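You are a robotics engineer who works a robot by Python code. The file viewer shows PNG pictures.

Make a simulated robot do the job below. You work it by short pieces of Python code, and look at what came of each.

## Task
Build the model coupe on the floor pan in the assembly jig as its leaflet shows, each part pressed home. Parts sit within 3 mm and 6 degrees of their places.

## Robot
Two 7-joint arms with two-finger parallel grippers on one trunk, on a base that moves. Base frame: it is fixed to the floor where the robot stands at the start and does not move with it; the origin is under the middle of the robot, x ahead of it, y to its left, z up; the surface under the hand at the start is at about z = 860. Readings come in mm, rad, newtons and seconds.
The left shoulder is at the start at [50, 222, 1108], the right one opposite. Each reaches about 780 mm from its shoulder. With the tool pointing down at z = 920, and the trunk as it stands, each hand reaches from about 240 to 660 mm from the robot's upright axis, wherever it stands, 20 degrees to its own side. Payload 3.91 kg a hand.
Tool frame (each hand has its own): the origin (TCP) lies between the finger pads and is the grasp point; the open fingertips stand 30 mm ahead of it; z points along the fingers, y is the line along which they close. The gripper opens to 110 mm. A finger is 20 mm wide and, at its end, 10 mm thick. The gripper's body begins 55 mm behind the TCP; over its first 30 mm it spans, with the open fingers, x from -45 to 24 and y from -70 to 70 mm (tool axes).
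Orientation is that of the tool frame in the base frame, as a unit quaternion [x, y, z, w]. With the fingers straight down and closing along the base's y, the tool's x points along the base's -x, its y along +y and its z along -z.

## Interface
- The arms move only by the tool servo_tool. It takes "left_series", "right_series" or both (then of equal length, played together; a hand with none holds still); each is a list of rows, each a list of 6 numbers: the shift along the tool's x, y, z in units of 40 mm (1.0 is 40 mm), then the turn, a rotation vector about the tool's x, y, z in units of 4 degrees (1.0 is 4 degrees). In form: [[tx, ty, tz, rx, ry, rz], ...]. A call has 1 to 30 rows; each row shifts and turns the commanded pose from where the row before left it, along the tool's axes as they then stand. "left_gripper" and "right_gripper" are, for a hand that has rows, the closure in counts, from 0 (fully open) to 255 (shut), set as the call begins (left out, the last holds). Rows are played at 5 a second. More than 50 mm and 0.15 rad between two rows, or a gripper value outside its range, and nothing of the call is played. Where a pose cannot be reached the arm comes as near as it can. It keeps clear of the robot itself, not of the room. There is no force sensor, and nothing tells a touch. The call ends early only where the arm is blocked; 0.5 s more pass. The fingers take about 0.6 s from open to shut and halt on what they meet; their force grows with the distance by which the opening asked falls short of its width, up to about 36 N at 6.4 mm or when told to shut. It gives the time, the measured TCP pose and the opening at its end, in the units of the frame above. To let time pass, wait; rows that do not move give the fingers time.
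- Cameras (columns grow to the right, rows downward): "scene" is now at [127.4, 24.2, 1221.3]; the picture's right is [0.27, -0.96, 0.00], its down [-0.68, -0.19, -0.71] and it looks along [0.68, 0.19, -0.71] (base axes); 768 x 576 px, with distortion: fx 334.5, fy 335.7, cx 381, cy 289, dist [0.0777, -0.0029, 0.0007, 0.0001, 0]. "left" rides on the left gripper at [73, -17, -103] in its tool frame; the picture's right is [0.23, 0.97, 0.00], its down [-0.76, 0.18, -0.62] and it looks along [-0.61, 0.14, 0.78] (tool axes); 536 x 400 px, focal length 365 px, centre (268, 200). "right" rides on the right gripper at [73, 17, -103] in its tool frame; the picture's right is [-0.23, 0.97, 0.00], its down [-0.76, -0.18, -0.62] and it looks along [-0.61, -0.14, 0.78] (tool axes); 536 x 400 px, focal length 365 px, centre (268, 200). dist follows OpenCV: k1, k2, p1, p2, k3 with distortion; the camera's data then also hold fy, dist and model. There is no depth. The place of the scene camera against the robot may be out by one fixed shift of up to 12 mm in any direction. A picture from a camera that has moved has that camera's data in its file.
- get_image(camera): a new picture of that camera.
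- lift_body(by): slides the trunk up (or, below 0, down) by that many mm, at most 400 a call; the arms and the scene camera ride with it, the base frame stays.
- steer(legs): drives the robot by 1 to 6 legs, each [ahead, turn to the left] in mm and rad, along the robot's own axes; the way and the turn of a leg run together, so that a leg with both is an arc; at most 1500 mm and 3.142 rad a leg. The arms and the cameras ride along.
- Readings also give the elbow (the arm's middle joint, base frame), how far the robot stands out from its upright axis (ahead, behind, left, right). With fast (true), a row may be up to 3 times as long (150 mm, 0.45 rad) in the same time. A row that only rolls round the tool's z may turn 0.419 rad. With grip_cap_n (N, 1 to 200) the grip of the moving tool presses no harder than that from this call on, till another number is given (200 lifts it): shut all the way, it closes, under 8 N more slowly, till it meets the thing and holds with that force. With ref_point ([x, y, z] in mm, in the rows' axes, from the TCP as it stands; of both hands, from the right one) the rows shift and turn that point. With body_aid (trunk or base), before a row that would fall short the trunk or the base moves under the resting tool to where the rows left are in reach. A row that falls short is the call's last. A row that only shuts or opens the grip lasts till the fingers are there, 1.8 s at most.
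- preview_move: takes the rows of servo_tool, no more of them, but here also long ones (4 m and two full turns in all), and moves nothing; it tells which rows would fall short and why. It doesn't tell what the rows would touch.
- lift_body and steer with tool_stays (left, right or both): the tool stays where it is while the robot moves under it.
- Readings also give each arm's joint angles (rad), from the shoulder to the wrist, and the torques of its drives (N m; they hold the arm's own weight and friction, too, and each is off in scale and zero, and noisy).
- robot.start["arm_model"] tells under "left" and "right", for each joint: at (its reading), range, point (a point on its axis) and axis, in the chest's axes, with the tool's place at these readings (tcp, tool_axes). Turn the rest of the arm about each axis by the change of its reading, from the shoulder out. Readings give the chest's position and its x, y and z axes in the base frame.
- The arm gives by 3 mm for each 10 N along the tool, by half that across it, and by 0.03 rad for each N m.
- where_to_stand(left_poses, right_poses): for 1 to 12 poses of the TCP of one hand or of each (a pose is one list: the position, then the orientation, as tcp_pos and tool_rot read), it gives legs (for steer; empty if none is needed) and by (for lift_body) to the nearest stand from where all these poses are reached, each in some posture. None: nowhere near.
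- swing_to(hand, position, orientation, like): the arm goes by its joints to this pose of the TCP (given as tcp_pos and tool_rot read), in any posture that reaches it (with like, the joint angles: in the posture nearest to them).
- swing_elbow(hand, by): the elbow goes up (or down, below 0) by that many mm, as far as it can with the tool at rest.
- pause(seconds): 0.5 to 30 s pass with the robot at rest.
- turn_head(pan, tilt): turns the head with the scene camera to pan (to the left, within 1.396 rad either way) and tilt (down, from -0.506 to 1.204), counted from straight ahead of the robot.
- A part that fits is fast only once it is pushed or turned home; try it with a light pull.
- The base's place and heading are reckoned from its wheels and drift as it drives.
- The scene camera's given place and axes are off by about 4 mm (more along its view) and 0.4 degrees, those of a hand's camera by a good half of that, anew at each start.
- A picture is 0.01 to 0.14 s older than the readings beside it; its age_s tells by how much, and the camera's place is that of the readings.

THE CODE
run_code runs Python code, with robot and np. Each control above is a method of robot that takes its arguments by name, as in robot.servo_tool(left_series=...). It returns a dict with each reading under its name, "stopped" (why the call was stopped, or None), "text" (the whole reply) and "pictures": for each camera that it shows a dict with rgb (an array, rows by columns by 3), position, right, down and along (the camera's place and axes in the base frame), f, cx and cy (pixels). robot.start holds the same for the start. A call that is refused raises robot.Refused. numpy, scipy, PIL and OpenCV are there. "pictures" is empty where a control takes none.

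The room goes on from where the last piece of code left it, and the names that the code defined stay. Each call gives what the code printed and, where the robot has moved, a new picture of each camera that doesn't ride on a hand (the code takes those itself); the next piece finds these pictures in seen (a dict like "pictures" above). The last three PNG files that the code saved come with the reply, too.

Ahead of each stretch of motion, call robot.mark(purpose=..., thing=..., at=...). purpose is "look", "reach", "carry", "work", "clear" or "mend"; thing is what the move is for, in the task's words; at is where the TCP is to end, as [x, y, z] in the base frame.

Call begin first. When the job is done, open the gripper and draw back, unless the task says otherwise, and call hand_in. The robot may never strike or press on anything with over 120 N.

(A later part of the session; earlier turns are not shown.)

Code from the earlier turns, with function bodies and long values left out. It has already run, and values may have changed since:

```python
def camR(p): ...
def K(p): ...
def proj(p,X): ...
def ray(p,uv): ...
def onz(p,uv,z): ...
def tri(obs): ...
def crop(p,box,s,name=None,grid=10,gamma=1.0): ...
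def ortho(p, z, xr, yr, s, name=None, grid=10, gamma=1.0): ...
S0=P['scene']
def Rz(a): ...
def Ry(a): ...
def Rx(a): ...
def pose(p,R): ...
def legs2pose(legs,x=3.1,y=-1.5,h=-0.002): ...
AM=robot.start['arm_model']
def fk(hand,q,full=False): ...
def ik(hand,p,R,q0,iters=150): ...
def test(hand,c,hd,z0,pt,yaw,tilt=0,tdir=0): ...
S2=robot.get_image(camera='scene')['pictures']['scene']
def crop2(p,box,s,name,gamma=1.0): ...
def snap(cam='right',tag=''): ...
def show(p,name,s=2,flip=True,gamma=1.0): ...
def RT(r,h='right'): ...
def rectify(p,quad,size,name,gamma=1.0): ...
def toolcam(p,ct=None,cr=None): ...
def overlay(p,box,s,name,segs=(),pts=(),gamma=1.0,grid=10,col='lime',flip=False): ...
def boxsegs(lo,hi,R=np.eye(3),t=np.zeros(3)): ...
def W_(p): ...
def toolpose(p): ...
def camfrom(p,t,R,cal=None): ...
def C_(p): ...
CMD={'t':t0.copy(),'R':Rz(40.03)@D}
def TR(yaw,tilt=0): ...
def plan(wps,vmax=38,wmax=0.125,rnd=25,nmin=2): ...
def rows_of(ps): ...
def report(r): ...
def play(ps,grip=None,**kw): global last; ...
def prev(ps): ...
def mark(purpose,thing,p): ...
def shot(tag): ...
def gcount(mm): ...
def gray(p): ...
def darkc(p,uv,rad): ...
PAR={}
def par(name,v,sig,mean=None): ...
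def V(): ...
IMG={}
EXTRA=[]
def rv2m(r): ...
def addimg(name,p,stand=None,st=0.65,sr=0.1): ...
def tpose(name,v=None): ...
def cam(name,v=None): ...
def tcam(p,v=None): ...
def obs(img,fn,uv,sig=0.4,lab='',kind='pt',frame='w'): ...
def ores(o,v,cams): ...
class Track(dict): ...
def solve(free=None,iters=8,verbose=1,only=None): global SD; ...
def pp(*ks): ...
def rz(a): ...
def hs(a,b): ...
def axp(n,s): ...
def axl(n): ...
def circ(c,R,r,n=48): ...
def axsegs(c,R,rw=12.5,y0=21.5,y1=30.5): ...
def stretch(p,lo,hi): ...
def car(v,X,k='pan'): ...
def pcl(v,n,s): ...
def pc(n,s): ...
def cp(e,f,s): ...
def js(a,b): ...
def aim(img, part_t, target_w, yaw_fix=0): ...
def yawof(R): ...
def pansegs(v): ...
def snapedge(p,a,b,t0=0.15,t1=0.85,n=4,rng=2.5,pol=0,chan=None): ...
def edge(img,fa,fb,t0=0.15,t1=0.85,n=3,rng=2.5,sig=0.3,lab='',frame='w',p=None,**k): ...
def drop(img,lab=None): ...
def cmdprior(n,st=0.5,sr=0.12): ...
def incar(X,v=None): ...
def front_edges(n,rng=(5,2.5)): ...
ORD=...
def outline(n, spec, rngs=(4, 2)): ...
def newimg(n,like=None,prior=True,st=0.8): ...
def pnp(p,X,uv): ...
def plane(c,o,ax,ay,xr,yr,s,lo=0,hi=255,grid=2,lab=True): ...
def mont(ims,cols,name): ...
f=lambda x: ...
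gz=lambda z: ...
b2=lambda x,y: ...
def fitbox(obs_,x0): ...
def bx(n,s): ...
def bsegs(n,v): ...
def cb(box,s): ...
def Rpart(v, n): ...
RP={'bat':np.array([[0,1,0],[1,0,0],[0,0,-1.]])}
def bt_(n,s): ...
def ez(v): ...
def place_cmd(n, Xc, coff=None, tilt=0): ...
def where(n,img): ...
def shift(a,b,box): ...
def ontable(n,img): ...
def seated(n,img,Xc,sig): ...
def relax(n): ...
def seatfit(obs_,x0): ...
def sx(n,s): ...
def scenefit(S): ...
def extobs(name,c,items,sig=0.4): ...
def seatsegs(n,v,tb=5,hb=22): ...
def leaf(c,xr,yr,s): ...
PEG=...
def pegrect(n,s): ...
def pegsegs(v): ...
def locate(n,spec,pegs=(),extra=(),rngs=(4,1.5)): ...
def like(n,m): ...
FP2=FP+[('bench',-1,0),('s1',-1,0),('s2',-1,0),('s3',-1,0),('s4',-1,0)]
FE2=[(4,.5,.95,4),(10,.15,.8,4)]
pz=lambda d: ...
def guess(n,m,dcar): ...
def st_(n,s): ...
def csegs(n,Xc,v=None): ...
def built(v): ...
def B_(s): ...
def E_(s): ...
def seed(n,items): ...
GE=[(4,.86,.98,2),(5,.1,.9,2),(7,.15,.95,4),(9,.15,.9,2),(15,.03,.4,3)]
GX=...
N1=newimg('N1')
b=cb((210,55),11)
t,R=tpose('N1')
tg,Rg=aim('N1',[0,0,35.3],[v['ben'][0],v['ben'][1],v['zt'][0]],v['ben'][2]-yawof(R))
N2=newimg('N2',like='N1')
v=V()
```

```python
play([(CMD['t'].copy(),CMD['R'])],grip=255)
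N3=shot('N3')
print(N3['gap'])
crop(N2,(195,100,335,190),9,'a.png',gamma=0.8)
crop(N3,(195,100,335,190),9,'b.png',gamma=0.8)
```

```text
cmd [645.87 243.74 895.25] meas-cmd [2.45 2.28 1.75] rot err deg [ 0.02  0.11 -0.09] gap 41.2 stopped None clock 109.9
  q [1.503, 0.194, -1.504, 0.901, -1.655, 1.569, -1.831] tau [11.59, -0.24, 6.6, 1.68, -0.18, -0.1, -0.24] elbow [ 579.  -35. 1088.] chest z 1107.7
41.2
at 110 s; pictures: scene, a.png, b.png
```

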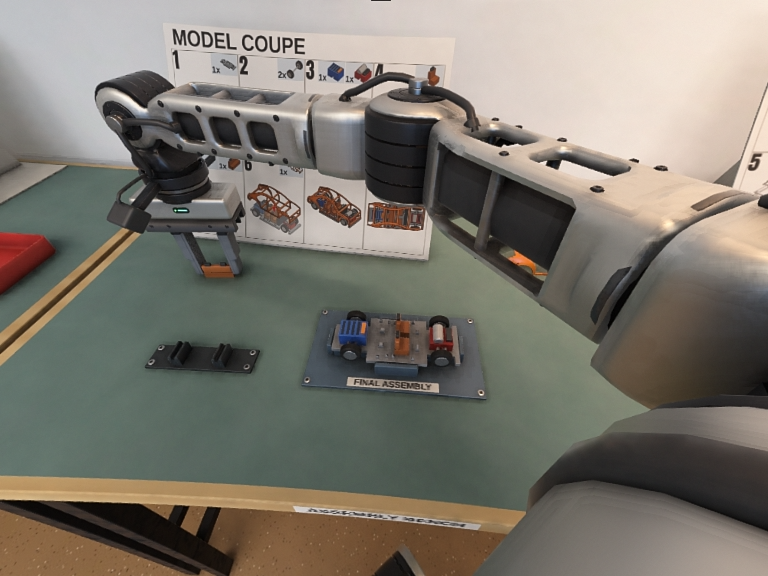

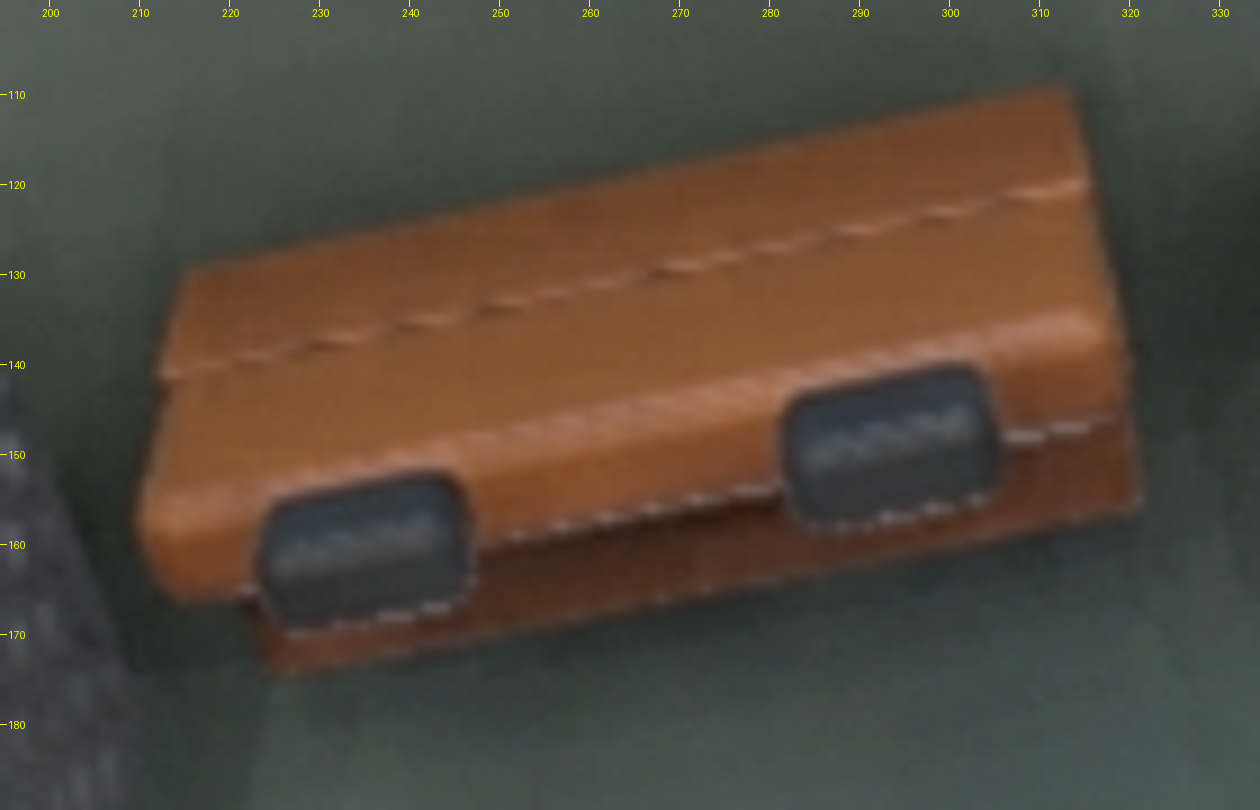

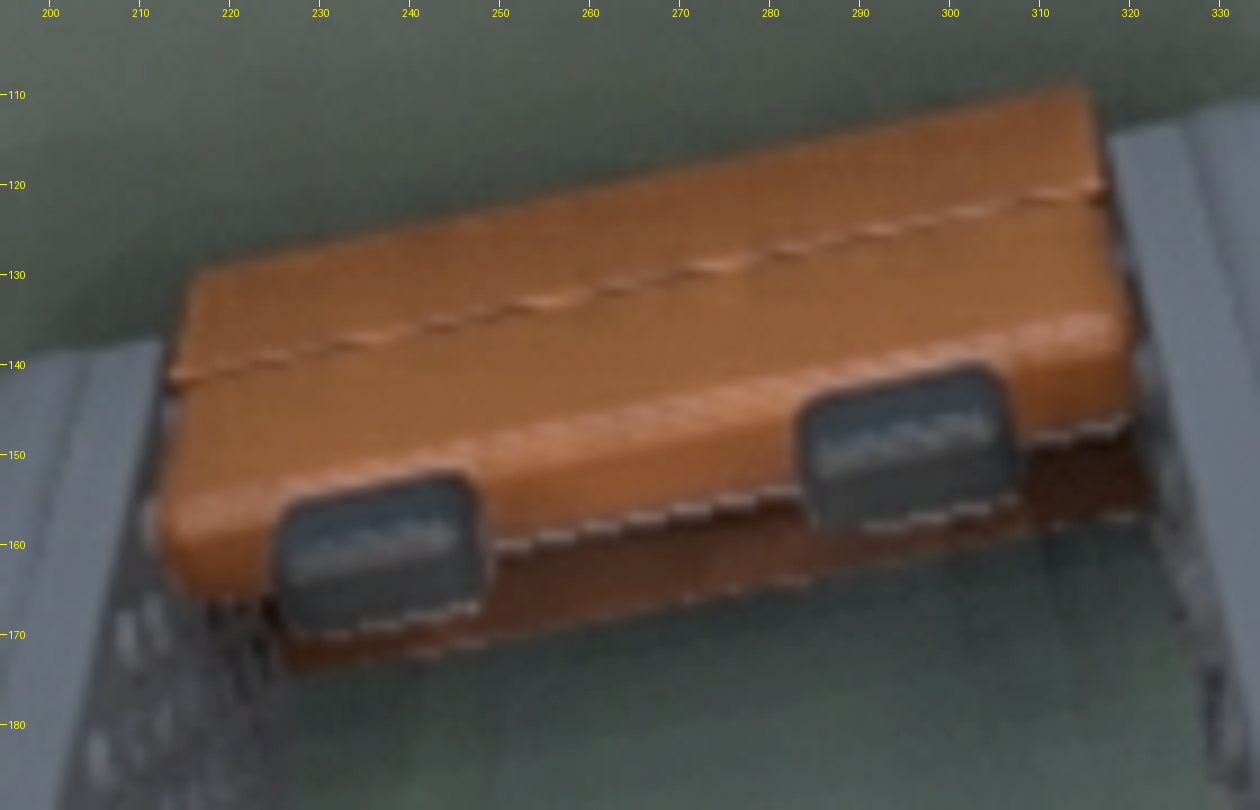

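```python
b=cb((195,100),9)
for s_,uv in [((-1,-1,0),(183,272)),((-1,1,0),(1072,82)),((-1,-1,1),(157,379)),((-1,1,1),(1093,182)),((1,-1,1),(266,680)),((1,1,1),(1143,509))]:
    obs('N2',bx('ben',s_),b(*uv),0.5,'c'+str(s_))
RP['ben']=TR(0).T
par('benT',[0,0,35.3,0,0,0],[3,1,3,.5,.7,.5])
for s_,uv in [((-1,-1,0),(196,273)),((-1,1,0),(1088,82)),((-1,-1,1),(168,379)),((-1,1,1),(1109,183)),((1,-1,1),(282,679)),((1,1,1),(1158,511))]:
    obs('N2',bt_('ben',s_),b(*uv),0.5,'t'+str(s_),frame='t')
ontable('ben','N2')
EXTRA.append(lambda v:(v['bend'][1]-42.0)/0.15)
solve(free=['ben','bend','benT','i_N1','i_N2'],only=['N1','N2'],verbose=2)
pp('ben','bend','benT','i_N2')
v=V()
print(tpose('N2')[0]-CMD['t'])
c0,Rc0=place_cmd('ben',[-17.05,0,13],np.array([2.2,1.3,0.4]))
print(c0,yawof(Rc0),Rc0.round(3))
up=CMD['t']+[-5,-12,55]
mid=np.array([c0[0]+15,c0[1]+50,962]); ab=np.array([c0[0],c0[1]+4,958])
ps=plan([(CMD['t']+[0,0,18],CMD['R']),(up,TR(0)),(mid,TR(-80)),(ab,Rc0),(c0,Rc0)],vmax=38,wmax=0.14,rnd=14)
for p_,R_ in ps: print(p_.round(1),round(yawof(R_),1))
prev(ps)
for k in ['F4','F5','G4','G5']: print(k,tpose(k)[0]-IMG[k]['p']['cmd'][0])
```

```text
rms 0.79 180
  res N1 c(-1, -1, 0) [0.4 0. ]
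  res N1 c(-1, 1, 0) [-0.2  0.2]
  res N1 c(-1, -1, 1) [-0.2  0.1]
  res N1 c(-1, 1, 1) [ 0.2 -0.3]
  res N1 c(1, -1, 1) [-0.3  0. ]
  res N1 c(1, 1, 1) [-0.1 -0.2]
  res N2 c(-1, -1, 0) [-0.2 -0. ]
  res N2 c(-1, 1, 0) [-0.2  0.1]
  res N2 c(-1, -1, 1) [-0.1 -0.1]
  res N2 c(-1, 1, 1) [0.1 0.1]
  res N2 c(1, -1, 1) [ 0.2 -0. ]
  res N2 c(1, 1, 1) [0.4 0.1]
  res N2 t(-1, -1, 0) [-0.1 -0.1]
  res N2 t(-1, 1, 0) [-0.3  0.1]
  res N2 t(-1, -1, 1) [ 0.2 -0.1]
  res N2 t(-1, 1, 1) [-0.1  0. ]
  res N2 t(1, -1, 1) [-0.1  0.1]
  res N2 t(1, 1, 1) [ 0.3 -0.1]
ben [647.25 244.85   5.45] +- [0.35 0.32 0.19]
bend [16.73 41.98  9.93] +- [0.15 0.1  0.25]
benT [ 3.600e-01  1.900e-01  3.569e+01 -1.100e-01  2.000e-02  7.000e-02] +- [0.23 0.1  0.35 0.41 0.6  0.27]
i_N2 [ 0.11 -1.13 -0.16  0.02 -0.04  0.07] +- [0.33 0.32 0.33 0.08 0.08 0.08]
[1.8851316  1.60468547 0.1751779 ]
[522.72371831 -12.02652103 929.37058744] -90.19476624509312 [[ 0.003  1.    -0.002]
 [ 1.    -0.003 -0.001]
 [-0.001 -0.002 -1.   ]]
[645.8 243.6 906.6] 5.6
[643.1 237.2 933.4] 2.5
[635.3 221.2 950.9] -4.3
[625.5 202.9 952. ] -11.9
[615.7 184.5 953.1] -19.5
[606.  166.2 954.2] -27.1
[596.2 147.9 955.3] -34.6
[586.5 129.6 956.4] -42.2
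[576.7 111.2 957.6] -49.8
[567.   92.9 958.7] -57.3
[557.2  74.6 959.8] -64.9
[547.4  56.2 960.9] -72.5
[537.5  36.2 961.6] -80.0
[526.6   3.8 959. ] -87.6
[522.7 -10.4 940.7] -90.2
[522.7 -12.  929.4] -90.2
16 rows: every row is in reach
F4 [ 2.59620601  2.4730471  -0.9025947 ]
F5 [ 1.79344366  2.07462502 -0.70057913]
G4 [1.35017578 2.30722097 0.63972265]
G5 [1.2832463  2.58218953 8.61311927]
at 110 s; pictures: scene
```

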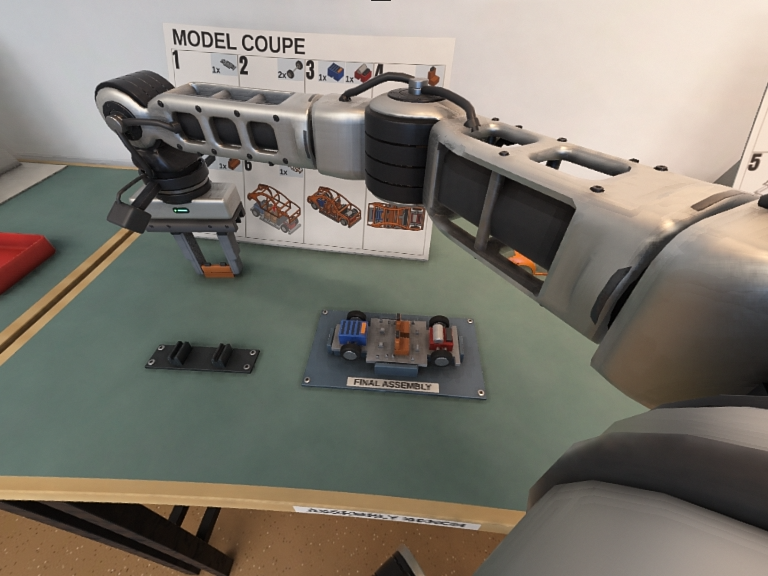

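```python
c0,Rc0=place_cmd('ben',[-17.05,0,12.5],np.array([2.0,2.1,-0.2]))
Rc0=TR(yawof(Rc0))
up=CMD['t']+[-5,-12,55]
mid=np.array([c0[0]+15,c0[1]+50,962]); ab=np.array([c0[0],c0[1]+2,958])
ps=plan([(CMD['t']+[0,0,18],CMD['R']),(up,TR(0)),(mid,TR(-80)),(ab,Rc0),(c0,Rc0)],vmax=38,wmax=0.14,rnd=14)
mark('carry','rear bench',c0-[0,0,12.5])
play(ps)
N4=newimg('N4'); relax('N4')
PAR['i_N4'][0][:3]=CMD['t']+np.array([2.0,2.1,-0.2])-IMG['N4']['t']
v=V()
show(N4,'a.png')
overlay(cam('N4'),(150,20,400,230),5,'b.png',pansegs(v)+pegsegs(v)+built(v)+csegs('sA',[8.1,-13,0]),gamma=0.8)
```

```text
cmd [522.92 -12.83 929.47] meas-cmd [1.4  1.93 2.13] rot err deg [-0.22  0.13  0.13] gap 41.2 stopped None clock 113.5
  q [1.473, 1.059, -1.408, 2.328, -1.548, 1.665, 0.396] tau [5.93, 0.48, 6.9, 1.76, -0.3, -0.15, -0.26] elbow [ 620. -283. 1095.] chest z 1107.7
at 114 s; pictures: scene, a.png, b.png
```

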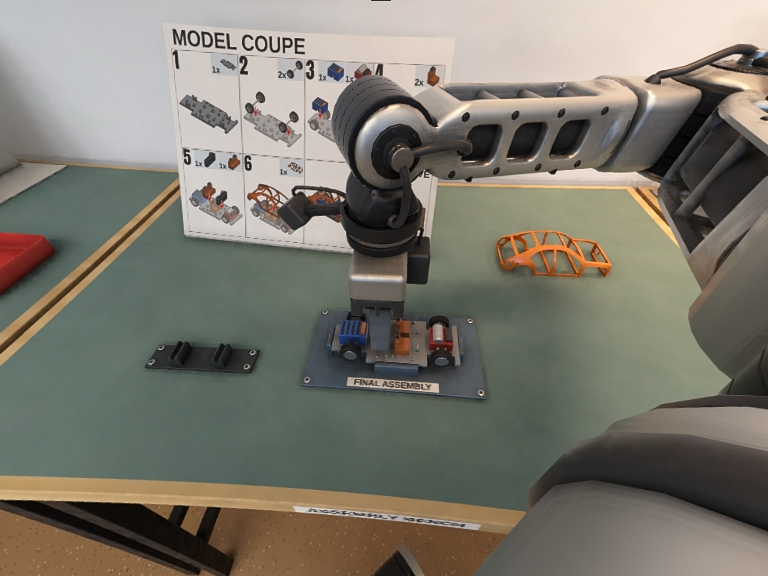

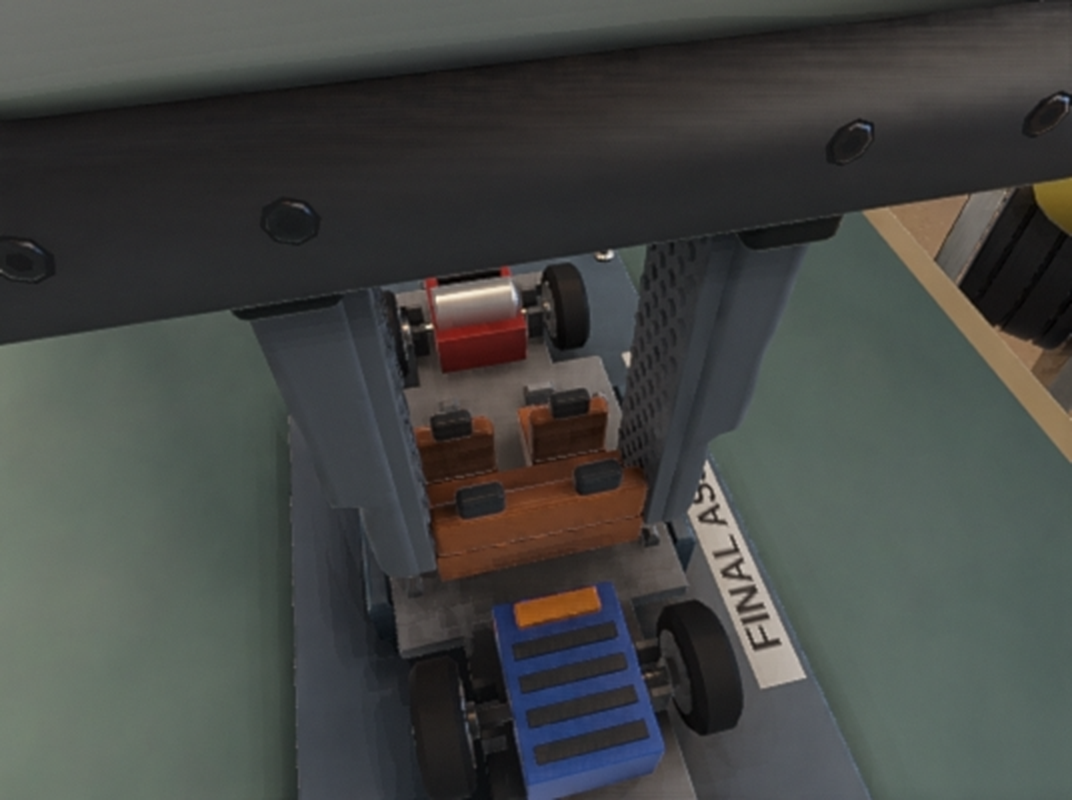

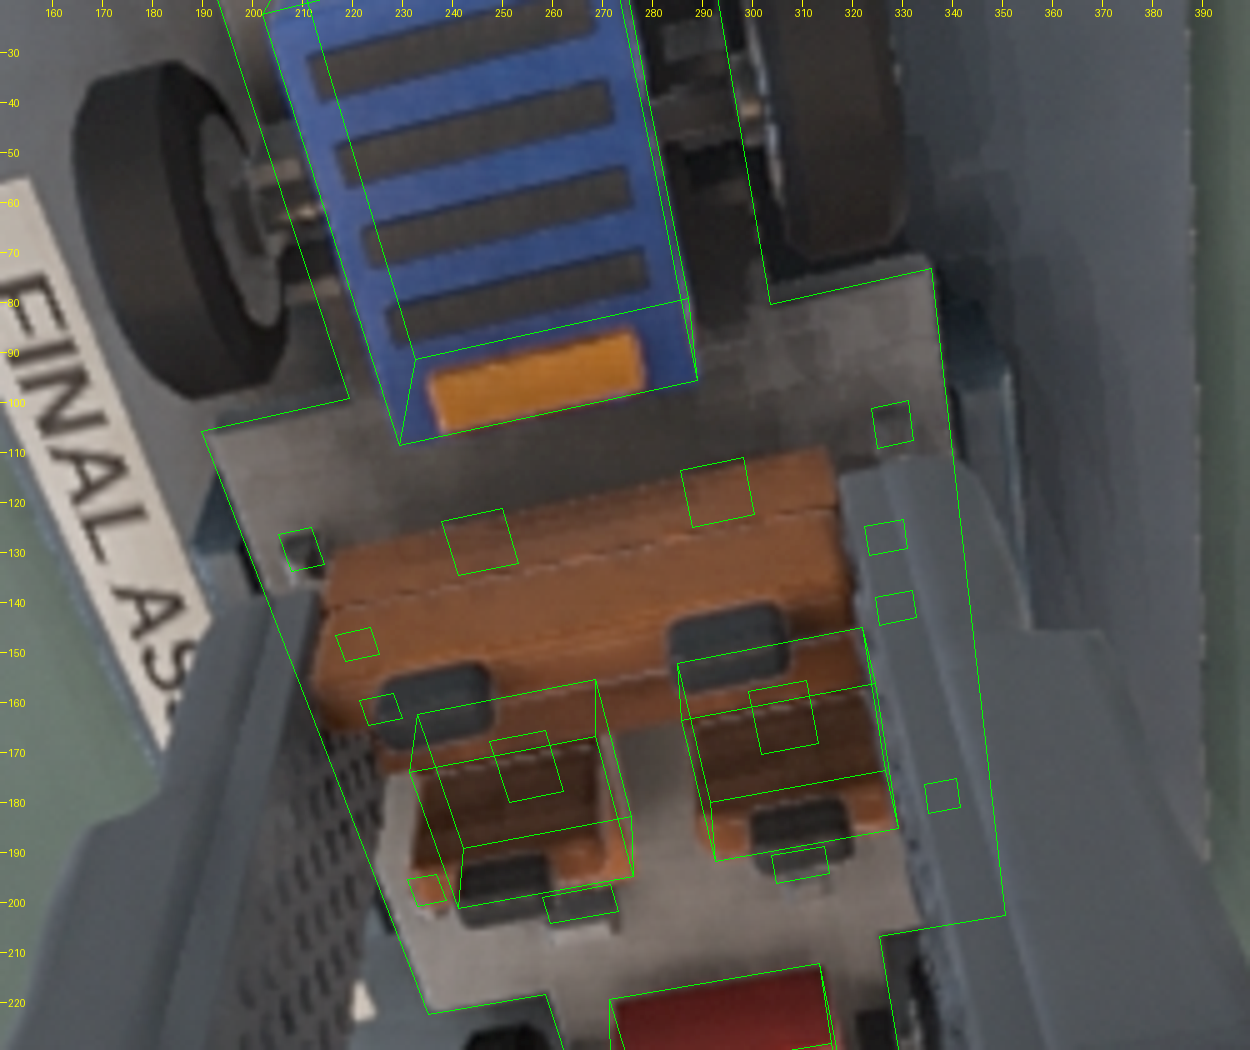

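```python
v=V()
for i,o in enumerate(ORD): print(i,o,np.round(pcl(v,*o),2))
c=cam('N4')
overlay(c,(180,55,360,150),7,'a.png',pansegs(v)+pegsegs(v),gamma=0.7)
overlay(c,(210,160,360,270),8,'b.png',pansegs(v)+pegsegs(v)+built(v),gamma=0.7)
```

```text
0 ('bf', 1) [75.97 27.97  0.  ]
1 ('br', 1) [70.09 27.97  0.  ]
2 ('bi', 1) [70.09 18.57  0.  ]
3 ('fi', 1) [38.17 18.57  0.  ]
4 ('fo', 1) [38.17 32.04  0.  ]
5 ('ro', 1) [-32.98  32.04   0.  ]
6 ('ri', 1) [-32.98  18.48   0.  ]
7 ('r', 1) [-75.97  18.48   0.  ]
8 ('r', -1) [-75.97 -18.48   0.  ]
9 ('ri', -1) [-32.98 -18.48   0.  ]
10 ('ro', -1) [-32.98 -32.04   0.  ]
11 ('fo', -1) [ 38.17 -32.04   0.  ]
12 ('fi', -1) [ 38.17 -18.57   0.  ]
13 ('bi', -1) [ 70.09 -18.57   0.  ]
14 ('br', -1) [ 70.09 -27.97   0.  ]
15 ('bf', -1) [ 75.97 -27.97   0.  ]
16 ('bf', 1) [75.97 27.97  0.  ]
at 114 s; pictures: a.png, b.png
```

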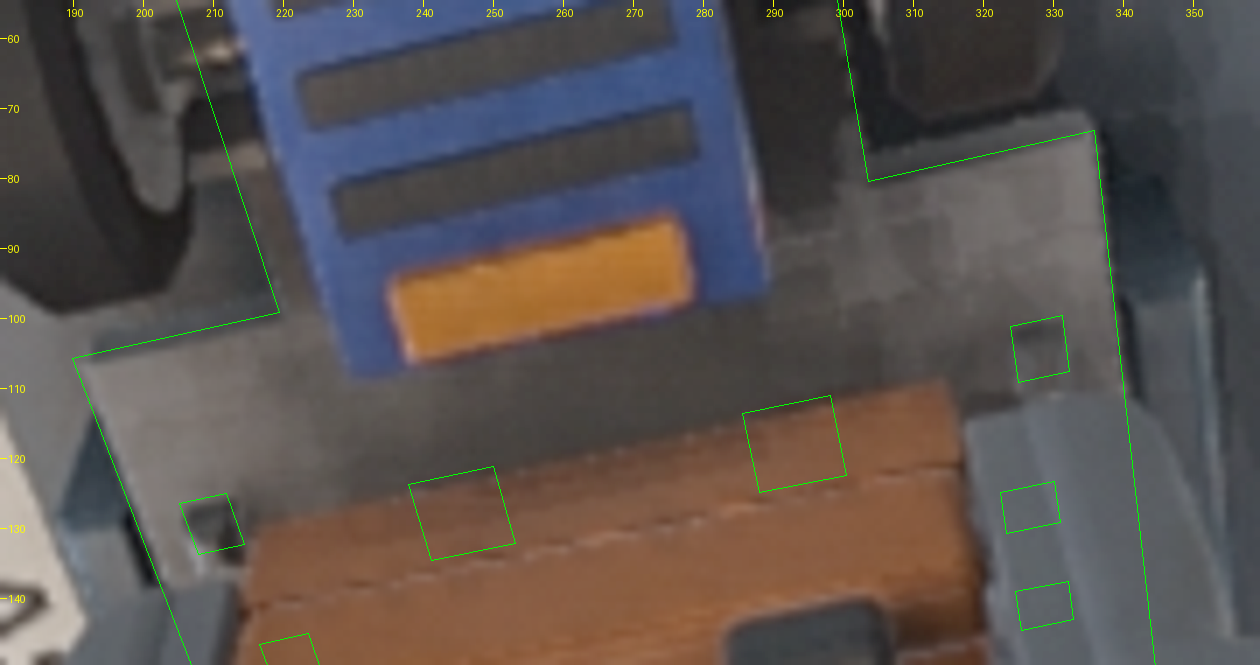

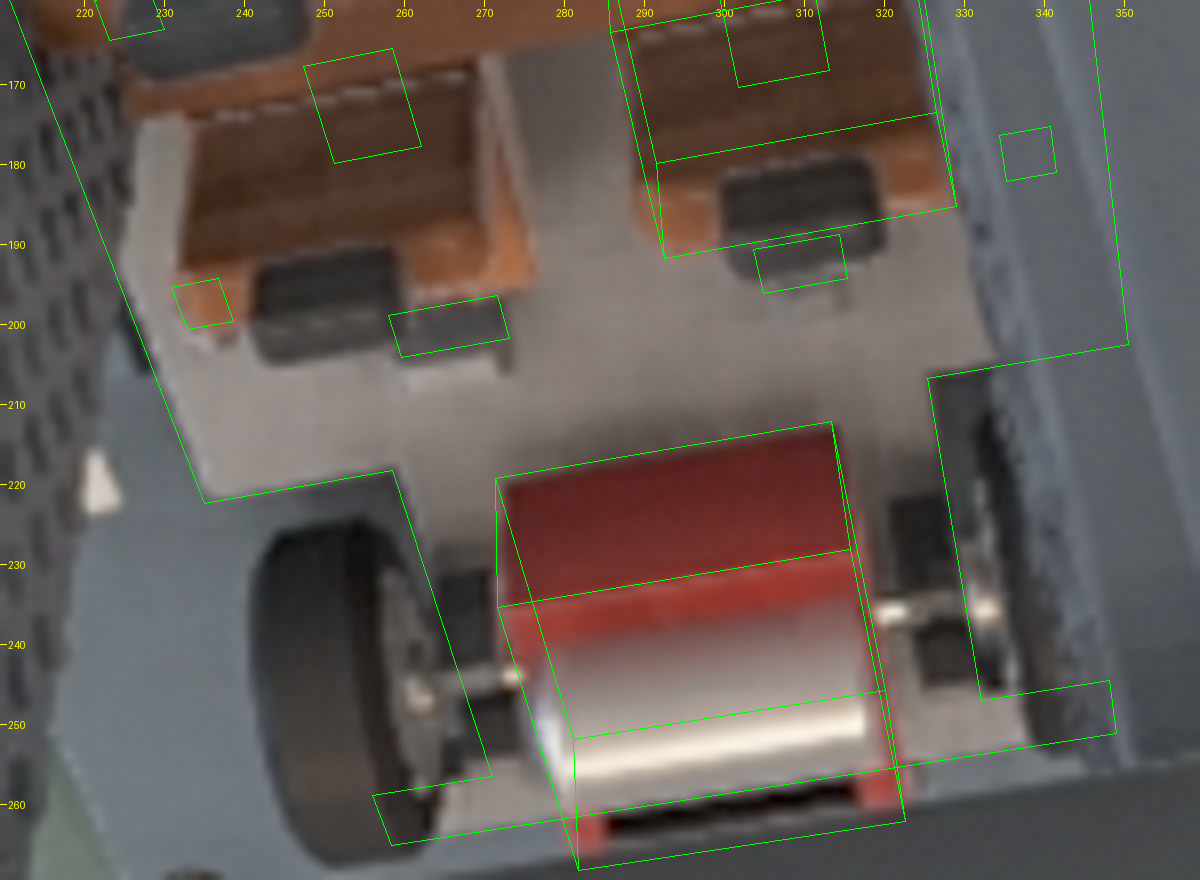

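```python
NE=[(4,0.83,0.97,3),(5,0.15,0.8,2),(9,0.3,0.9,2),(10,0.03,0.16,3),(10,0.84,0.98,2),(11,0.1,0.9,3),(3,0.05,0.3,1),(12,0.03,0.15,1),(2,0.87,0.97,1)]
locate('N4',NE,rngs=(1.8,1.2))
where('ben','N4')
v=V(); c=cam('N4')
mont([overlay(c,(180,55,360,150),6,None,pansegs(v)+pegsegs(v),gamma=0.7),overlay(c,(200,170,380,265),6,None,pansegs(v),gamma=0.7)],1,'a.png')
print(shift(N3,N4,(235,120,300,160)))
```

```text
rms 0.94 168
N4 ben in car [-17.74  -0.06  13.52] rot [ 0.03 -0.23 -0.  ] act-cmd [1.92 2.94 0.82]
[ 0.98 -0.4 ]
at 114 s; pictures: a.png
```

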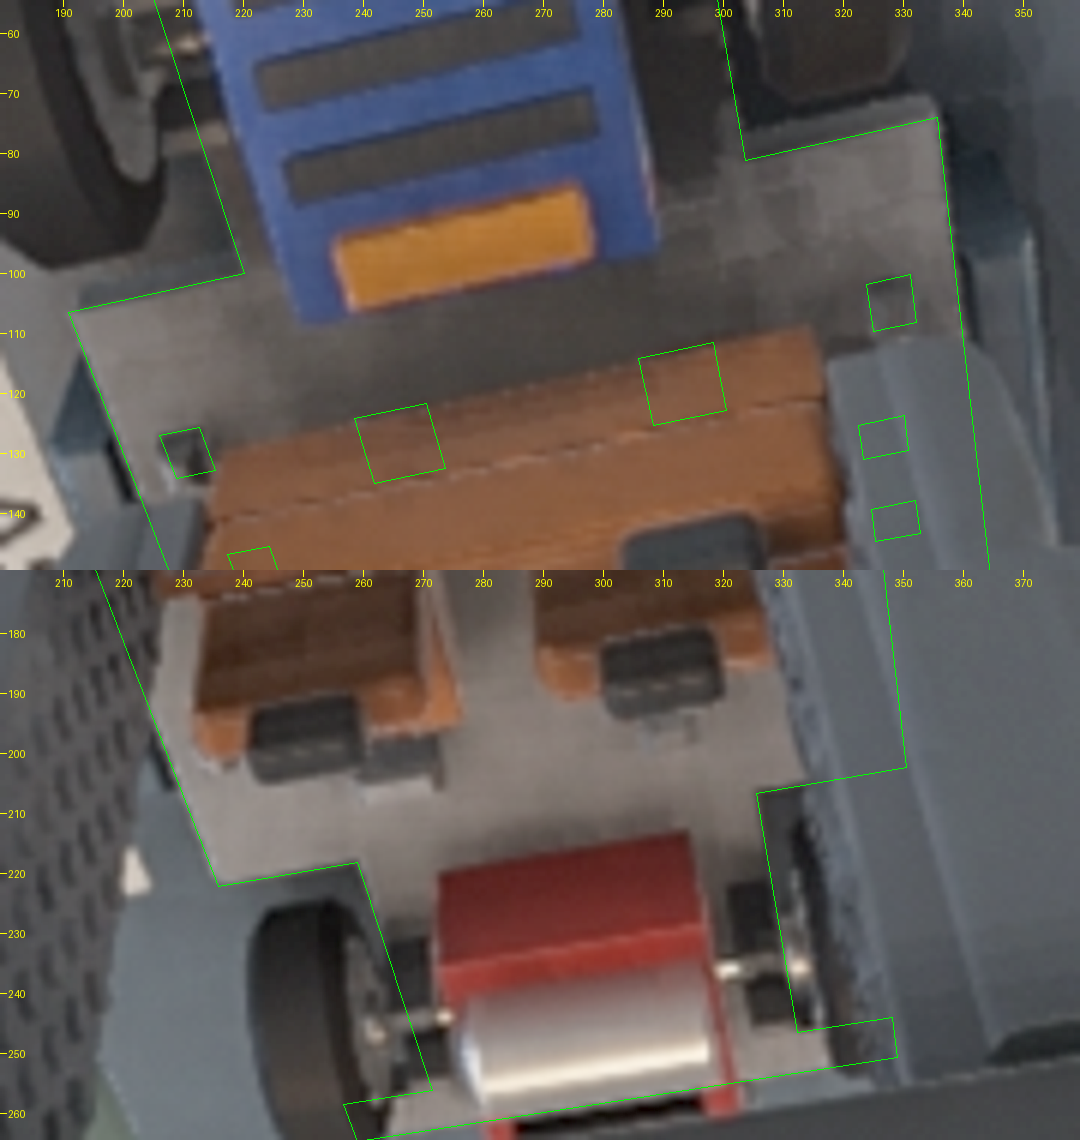

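```python
v=V()
def tsegs(n,v):
    d=v[n+'d']; return boxsegs(d*[-.5,-.5,0],d*[.5,.5,1],Rpart(v,n),v[n+'T'][:3])
mont([overlay(tcam(N3),(200,100,330,180),8,None,tsegs('ben',v),gamma=0.8),overlay(tcam(N4),(200,100,330,180),8,None,tsegs('ben',v),gamma=0.7)],1,'a.png')
print(shift(N3,N4,(222,148,252,168)),shift(N3,N4,(280,137,312,157)))
```

```text
[ 0.23 -0.23] [ 0.68 -0.41]
at 114 s; pictures: a.png
```

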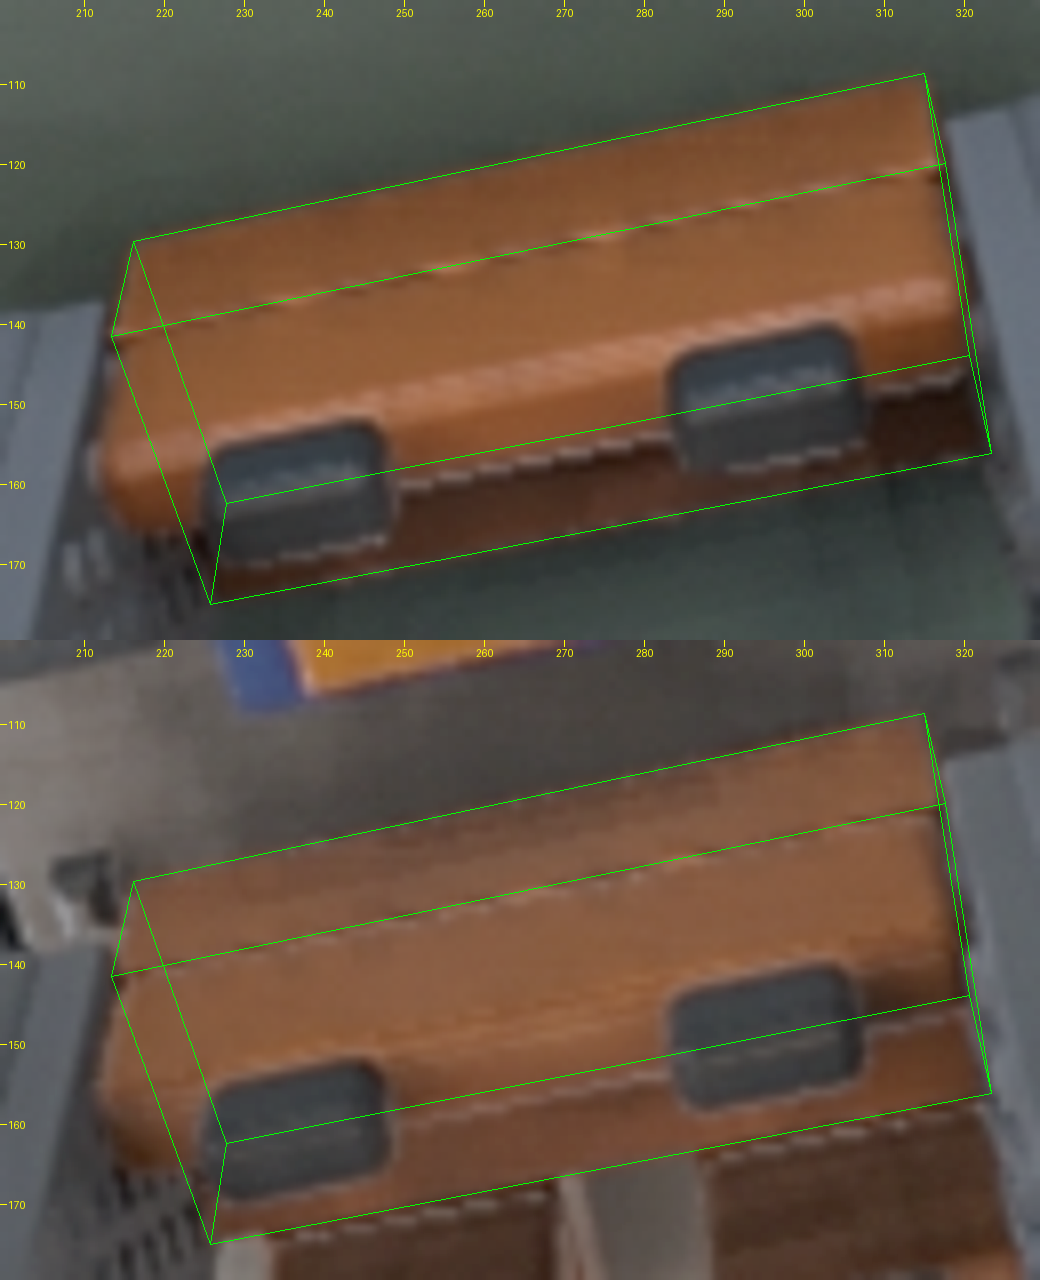

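```python
v=V()
X_,a_=where('ben','N4')
def at(z,img='N4',n='ben',xy=(-17.05,0),yf=0): 
    v=V(); return aim(img,v[n+'T'][:3],car(v,[xy[0],xy[1],z]),yf)
ps=[at(z) for z in (10,7.5,5,2,-1,-4,-7,-7)]
print([p_[0].round(2) for p_ in ps])
mark('work','rear bench',at(0.6)[0])
play(ps)
N5=newimg('N5',prior=False); relax('N5'); guess('N5','N4',[0.69,0.06,-12.9])
v=V(); c=cam('N5')
overlay(c,(160,50,390,280),5,'a.png',pansegs(v)+built(v),gamma=0.7)
print(shift(N4,N5,(222,148,252,168)),shift(N4,N5,(280,137,312,157)))
```

```text
N4 ben in car [-17.74  -0.06  13.52] rot [ 0.03 -0.23 -0.  ] act-cmd [1.92 2.94 0.82]
[array([522.99, -13.52, 925.95]), array([522.99, -13.52, 923.45]), array([522.99, -13.52, 920.95]), array([522.99, -13.52, 917.95]), array([522.99, -13.52, 914.95]), array([522.99, -13.52, 911.95]), array([522.99, -13.52, 908.95]), array([522.99, -13.52, 908.95])]
cmd [522.99 -13.52 908.95] meas-cmd [2.73 2.06 9.65] rot err deg [ 0.06 -0.09  0.29] gap 41.2 stopped None clock 115.2
  q [1.436, 1.066, -1.424, 2.332, -1.599, 1.635, 0.387] tau [2.7, -0.68, 1.28, 0.75, -0.37, -0.4, -0.22] elbow [ 614. -288. 1091.] chest z 1108.6
[-0.03  0.2 ] [0.07 0.04]
at 115 s; pictures: scene, a.png
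```

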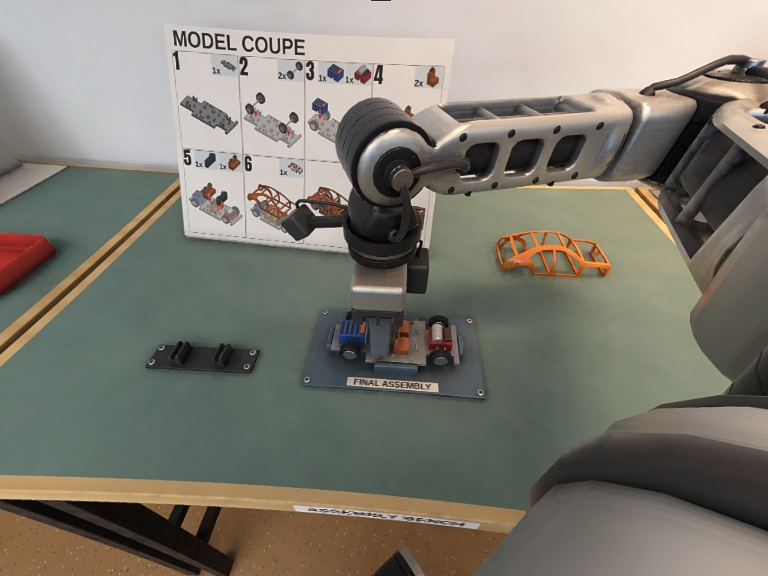

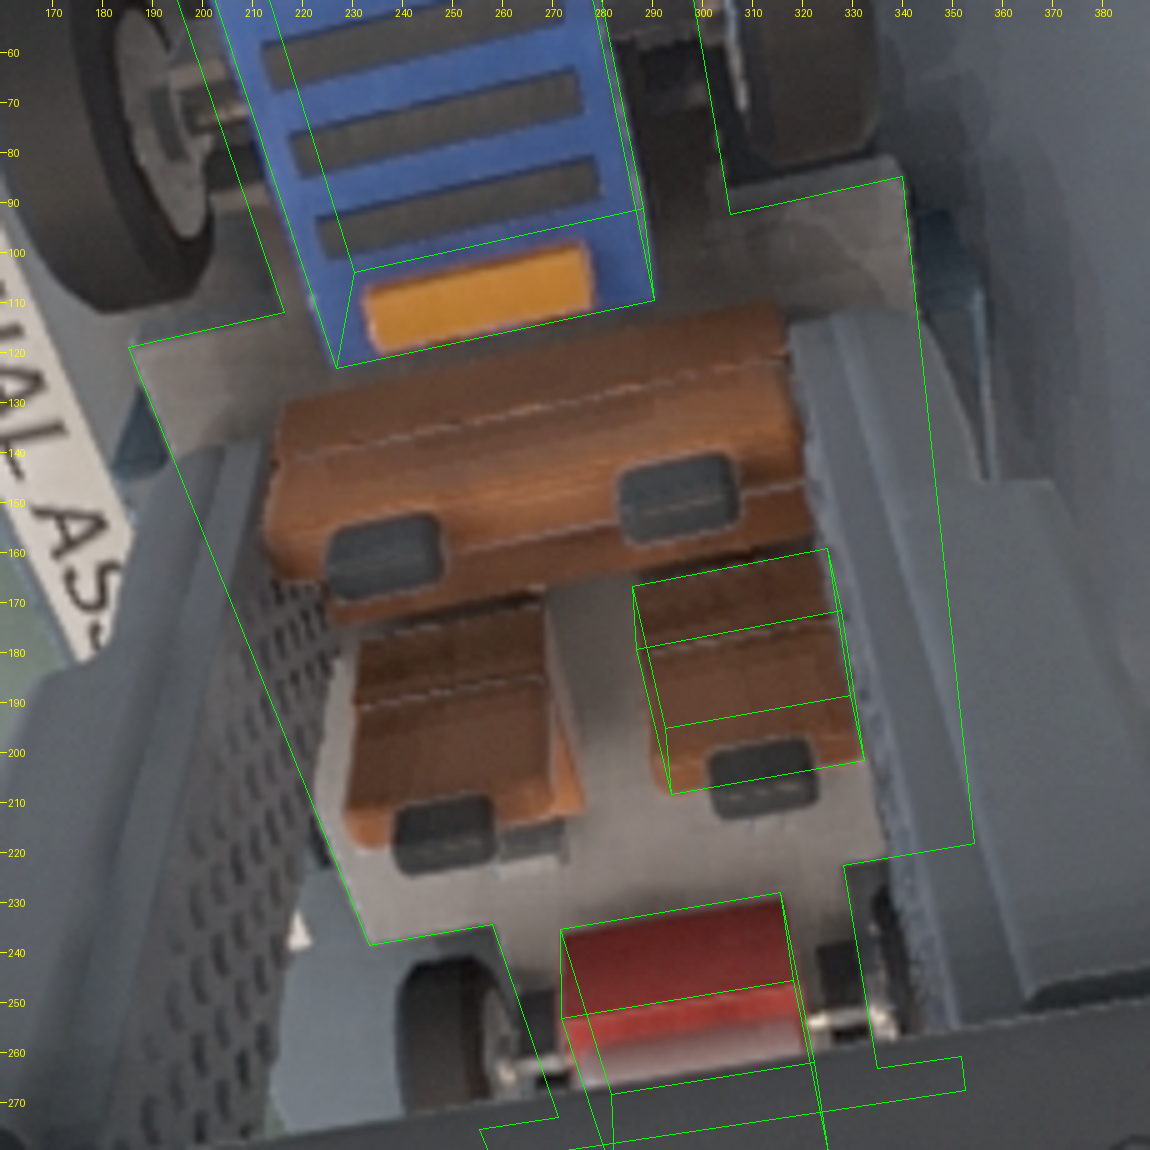

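```python
NE2=[(4,0.87,0.97,2),(5,0.15,0.8,2),(9,0.3,0.9,2),(10,0.03,0.14,2),(10,0.86,0.98,2),(11,0.1,0.9,3),(3,0.05,0.3,1),(12,0.03,0.15,1)]
locate('N5',NE2,rngs=(1.8,1.2))
X5,_=where('ben','N5')
```

```text
rms 0.92 165
N5 ben in car [-17.34   0.09   0.59] rot [0.23 0.   0.08] act-cmd [1.89 3.08 8.41]
at 115 s; pictures: none, as the robot has not moved
```

```python
mark('work','rear bench',at(3.6)[0])
play([at(-2),at(2),at(3.6)])
N6=newimg('N6',prior=False); relax('N6'); guess('N6','N5',[0,0,0])
locate('N6',NE2,rngs=(3,1.2))
where('ben','N6')
print('label',shift(N5,N6,(150,100,182,175)),'bench',shift(N5,N6,(222,148,252,168)),'seat',shift(N5,N6,(232,185,275,225)),'bat',shift(N5,N6,(222,85,285,118)))
mont([crop(N5,(140,50,390,280),3,None,gamma=0.7),crop(N6,(140,50,390,280),3,None,gamma=0.7)],2,'a.png')
```

```text
cmd [522.99 -13.52 919.55] meas-cmd [0.84 0.02 1.65] rot err deg [-0.16  0.03  0.29] gap 41.2 stopped None clock 116.2
  q [1.445, 1.065, -1.417, 2.334, -1.587, 1.644, 0.391] tau [6.51, 0.7, 7.68, 1.88, -0.15, -0.05, -0.23] elbow [ 617. -285. 1091.] chest z 1108.4
rms 0.92 165
N6 ben in car [-17.39   0.09   0.68] rot [ 0.2  -0.11  0.13] act-cmd [ 1.9  3.2 -2.1]
label [ 1.01 -3.31] bench [-0.02  0.02] seat [-0.1  -0.17] bat [ 0.03 -0.03]
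at 116 s; pictures: scene, a.png
```

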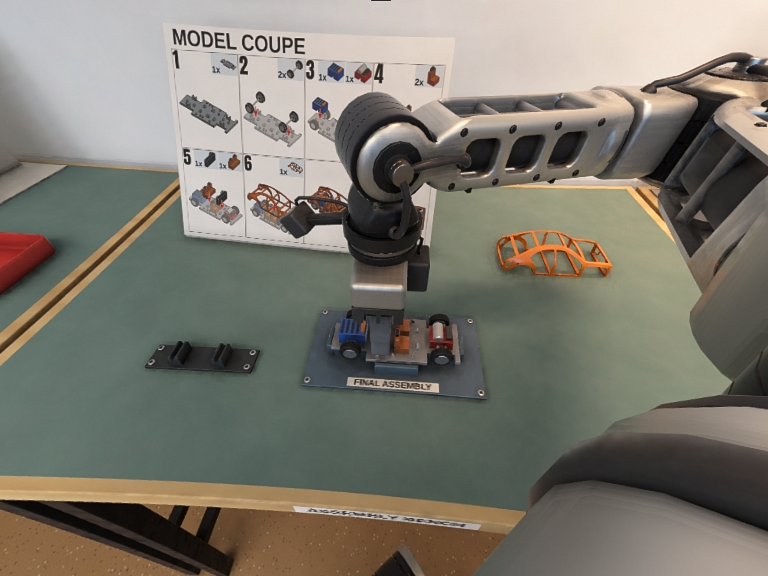

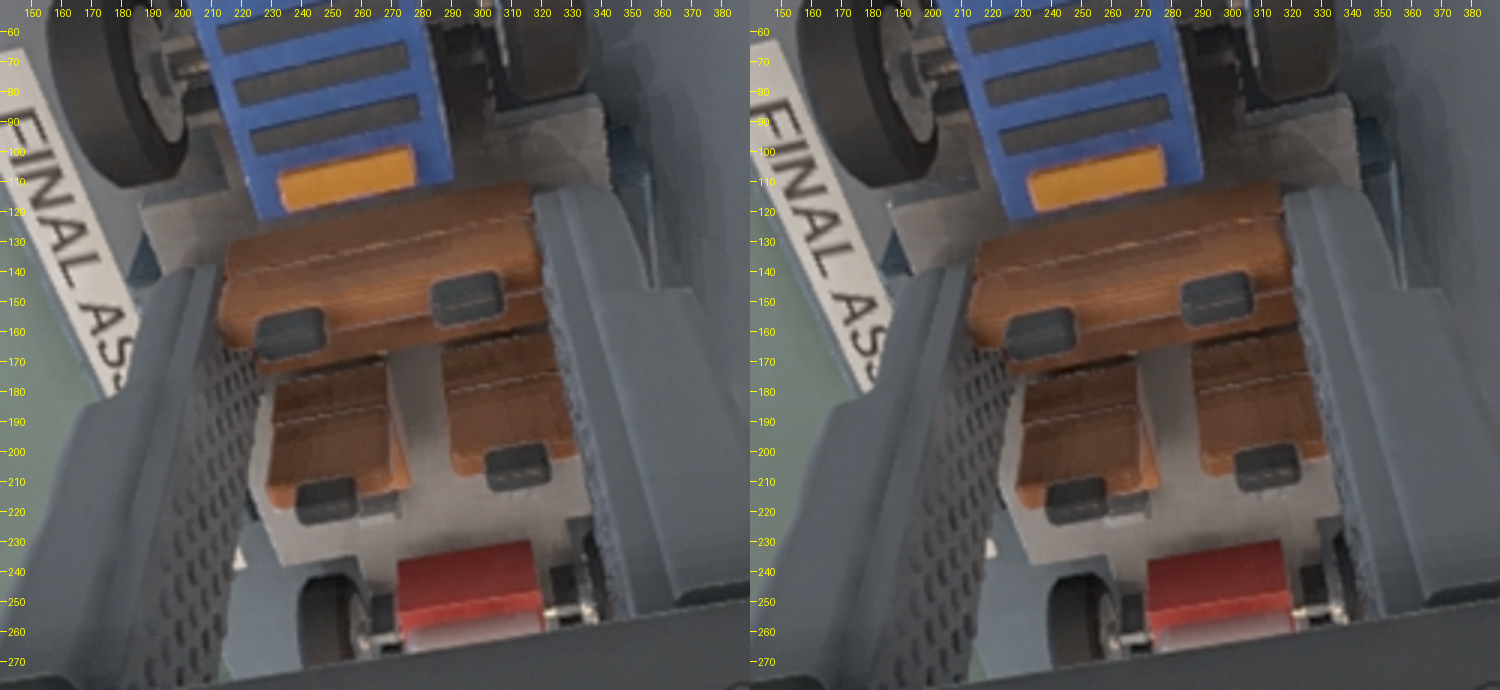

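```python
for z0 in (0,100,150,200,250):
    print(z0,[ (y,test('right',(150,-60),40,z0,(417,-345,900),y)) for y in (-115,65,-25,-205)])
    print('   jig',[ (y,test('right',(150,-60),40,z0,(525,-54,918),y)) for y in (-90,90,0,-180)])
    print('   body',[ (y,test('right',(150,-60),40,z0,(745,-270,900),y)) for y in (-90,90,0,-180)])
print(AM['right']['range'])
mont([crop(S2,(630,490,710,576),7,None,gamma=0.6),crop(S0,(0,0,768,576),1,None,grid=100)],2,'a.png')
print(last['text'])
```

```text
0 [(-115, 'NO 406 1.51'), (65, 'NO 430 1.44'), (-25, 'NO 412 1.38'), (-205, 'NO 411 1.43')]
   jig [(-90, 'NO 451 1.01'), (90, 'NO 444 1.02'), (0, 'NO 445 1.06'), (-180, 'NO 435 1.13')]
   body [(-90, 'NO 487 0.98'), (90, 'NO 561 0.81'), (0, 'NO 449 1.02'), (-180, 'NO 465 1.04')]
100 [(-115, 'NO 308 1.51'), (65, 'NO 344 1.45'), (-25, 'NO 319 1.35'), (-205, 'NO 320 1.44')]
   jig [(-90, 'NO 353 0.99'), (90, 'NO 344 1.03'), (0, 'NO 310 1.24'), (-180, 'NO 337 1.12')]
   body [(-90, 'NO 392 0.95'), (90, 'NO 431 0.99'), (0, 'NO 356 1.01'), (-180, 'NO 385 1.01')]
150 [(-115, 'NO 260 1.50'), (65, 'NO 296 1.47'), (-25, 'NO 273 1.34'), (-205, 'NO 273 1.43')]
   jig [(-90, 'NO 306 0.96'), (90, 'NO 293 1.03'), (0, 'NO 299 1.05'), (-180, 'NO 288 1.11')]
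   body [(-90, 'NO 345 0.93'), (90, 'NO 392 0.92'), (0, 'NO 315 0.99'), (-180, 'NO 338 0.99')]
200 [(-115, 'NO 217 1.45'), (65, 'NO 248 1.48'), (-25, 'NO 229 1.32'), (-205, 'NO 226 1.41')]
   jig [(-90, 'NO 253 0.99'), (90, 'NO 247 0.98'), (0, 'NO 251 1.04'), (-180, 'NO 239 1.10')]
   body [(-90, 'NO 299 0.91'), (90, 'NO 349 0.85'), (0, 'NO 264 1.02'), (-180, 'NO 291 0.97')]
250 [(-115, 'NO 178 1.46'), (65, 'NO 202 1.47'), (-25, 'NO 186 1.31'), (-205, 'NO 182 1.39')]
   jig [(-90, 'NO 204 0.99'), (90, 'NO 197 0.99'), (0, 'NO 206 0.99'), (-180, 'NO 197 1.04')]
   body [(-90, 'NO 253 0.87'), (90, 'NO 311 0.79'), (0, 'NO 254 0.99'), (-180, 'NO 245 0.95')]
[[-1.15192, 2.96706], [-0.40143, 2.56563], [-2.56563, 2.56563], [0.03491, 2.51327], [-2.86234, 2.86234], [-2.00713, 2.00713], [-3.00197, 3.00197]]
clock: 116.2
left_tcp_pos: [95.8, 399.6, 1178.4]
left_tool_rot: [-0.515, 0.857, 0.0, 0.0]
left_finger_gap: 110.2
left_joint angles: [-0.131, 2.37, 0.675, 1.89, -0.674, 1.662, -2.438]
left_joint torques: [5.89, 4.92, 3.24, -4.11, 0.0, -0.08, 0.01]
left_elbow: [-163.6, 282.2, 1325.9]
right_tcp_pos: [491.3, 182.2, 921.2]
right_tool_rot: [0.56, 0.829, -0.001, 0.001]
right_finger_gap: 41.2
right_joint angles: [1.445, 1.065, -1.417, 2.334, -1.587, 1.644, 0.391]
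right_joint torques: [6.51, 0.7, 7.68, 1.88, -0.15, -0.05, -0.23]
right_elbow: [678.9, -35.3, 1090.7]
right joints allow a turn about the tool's z of: [2.618, -3.316]
trunk travel left (down, up): [-350.0, 132.0]
robot x, y, heading: [160.6, 1.8, 1.077]
stands out: [403.0, 293.0, 495.0, 533.0]
chest position: [161.8, -0.1, 1108.4]
chest axes: [[0.4693, 0.883, -0.0001], [-0.883, 0.4693, 0.0], [0.0001, 0.0, 1.0]]
head pan, tilt: [-0.62, 0.782]
at 116 s; pictures: a.png
```

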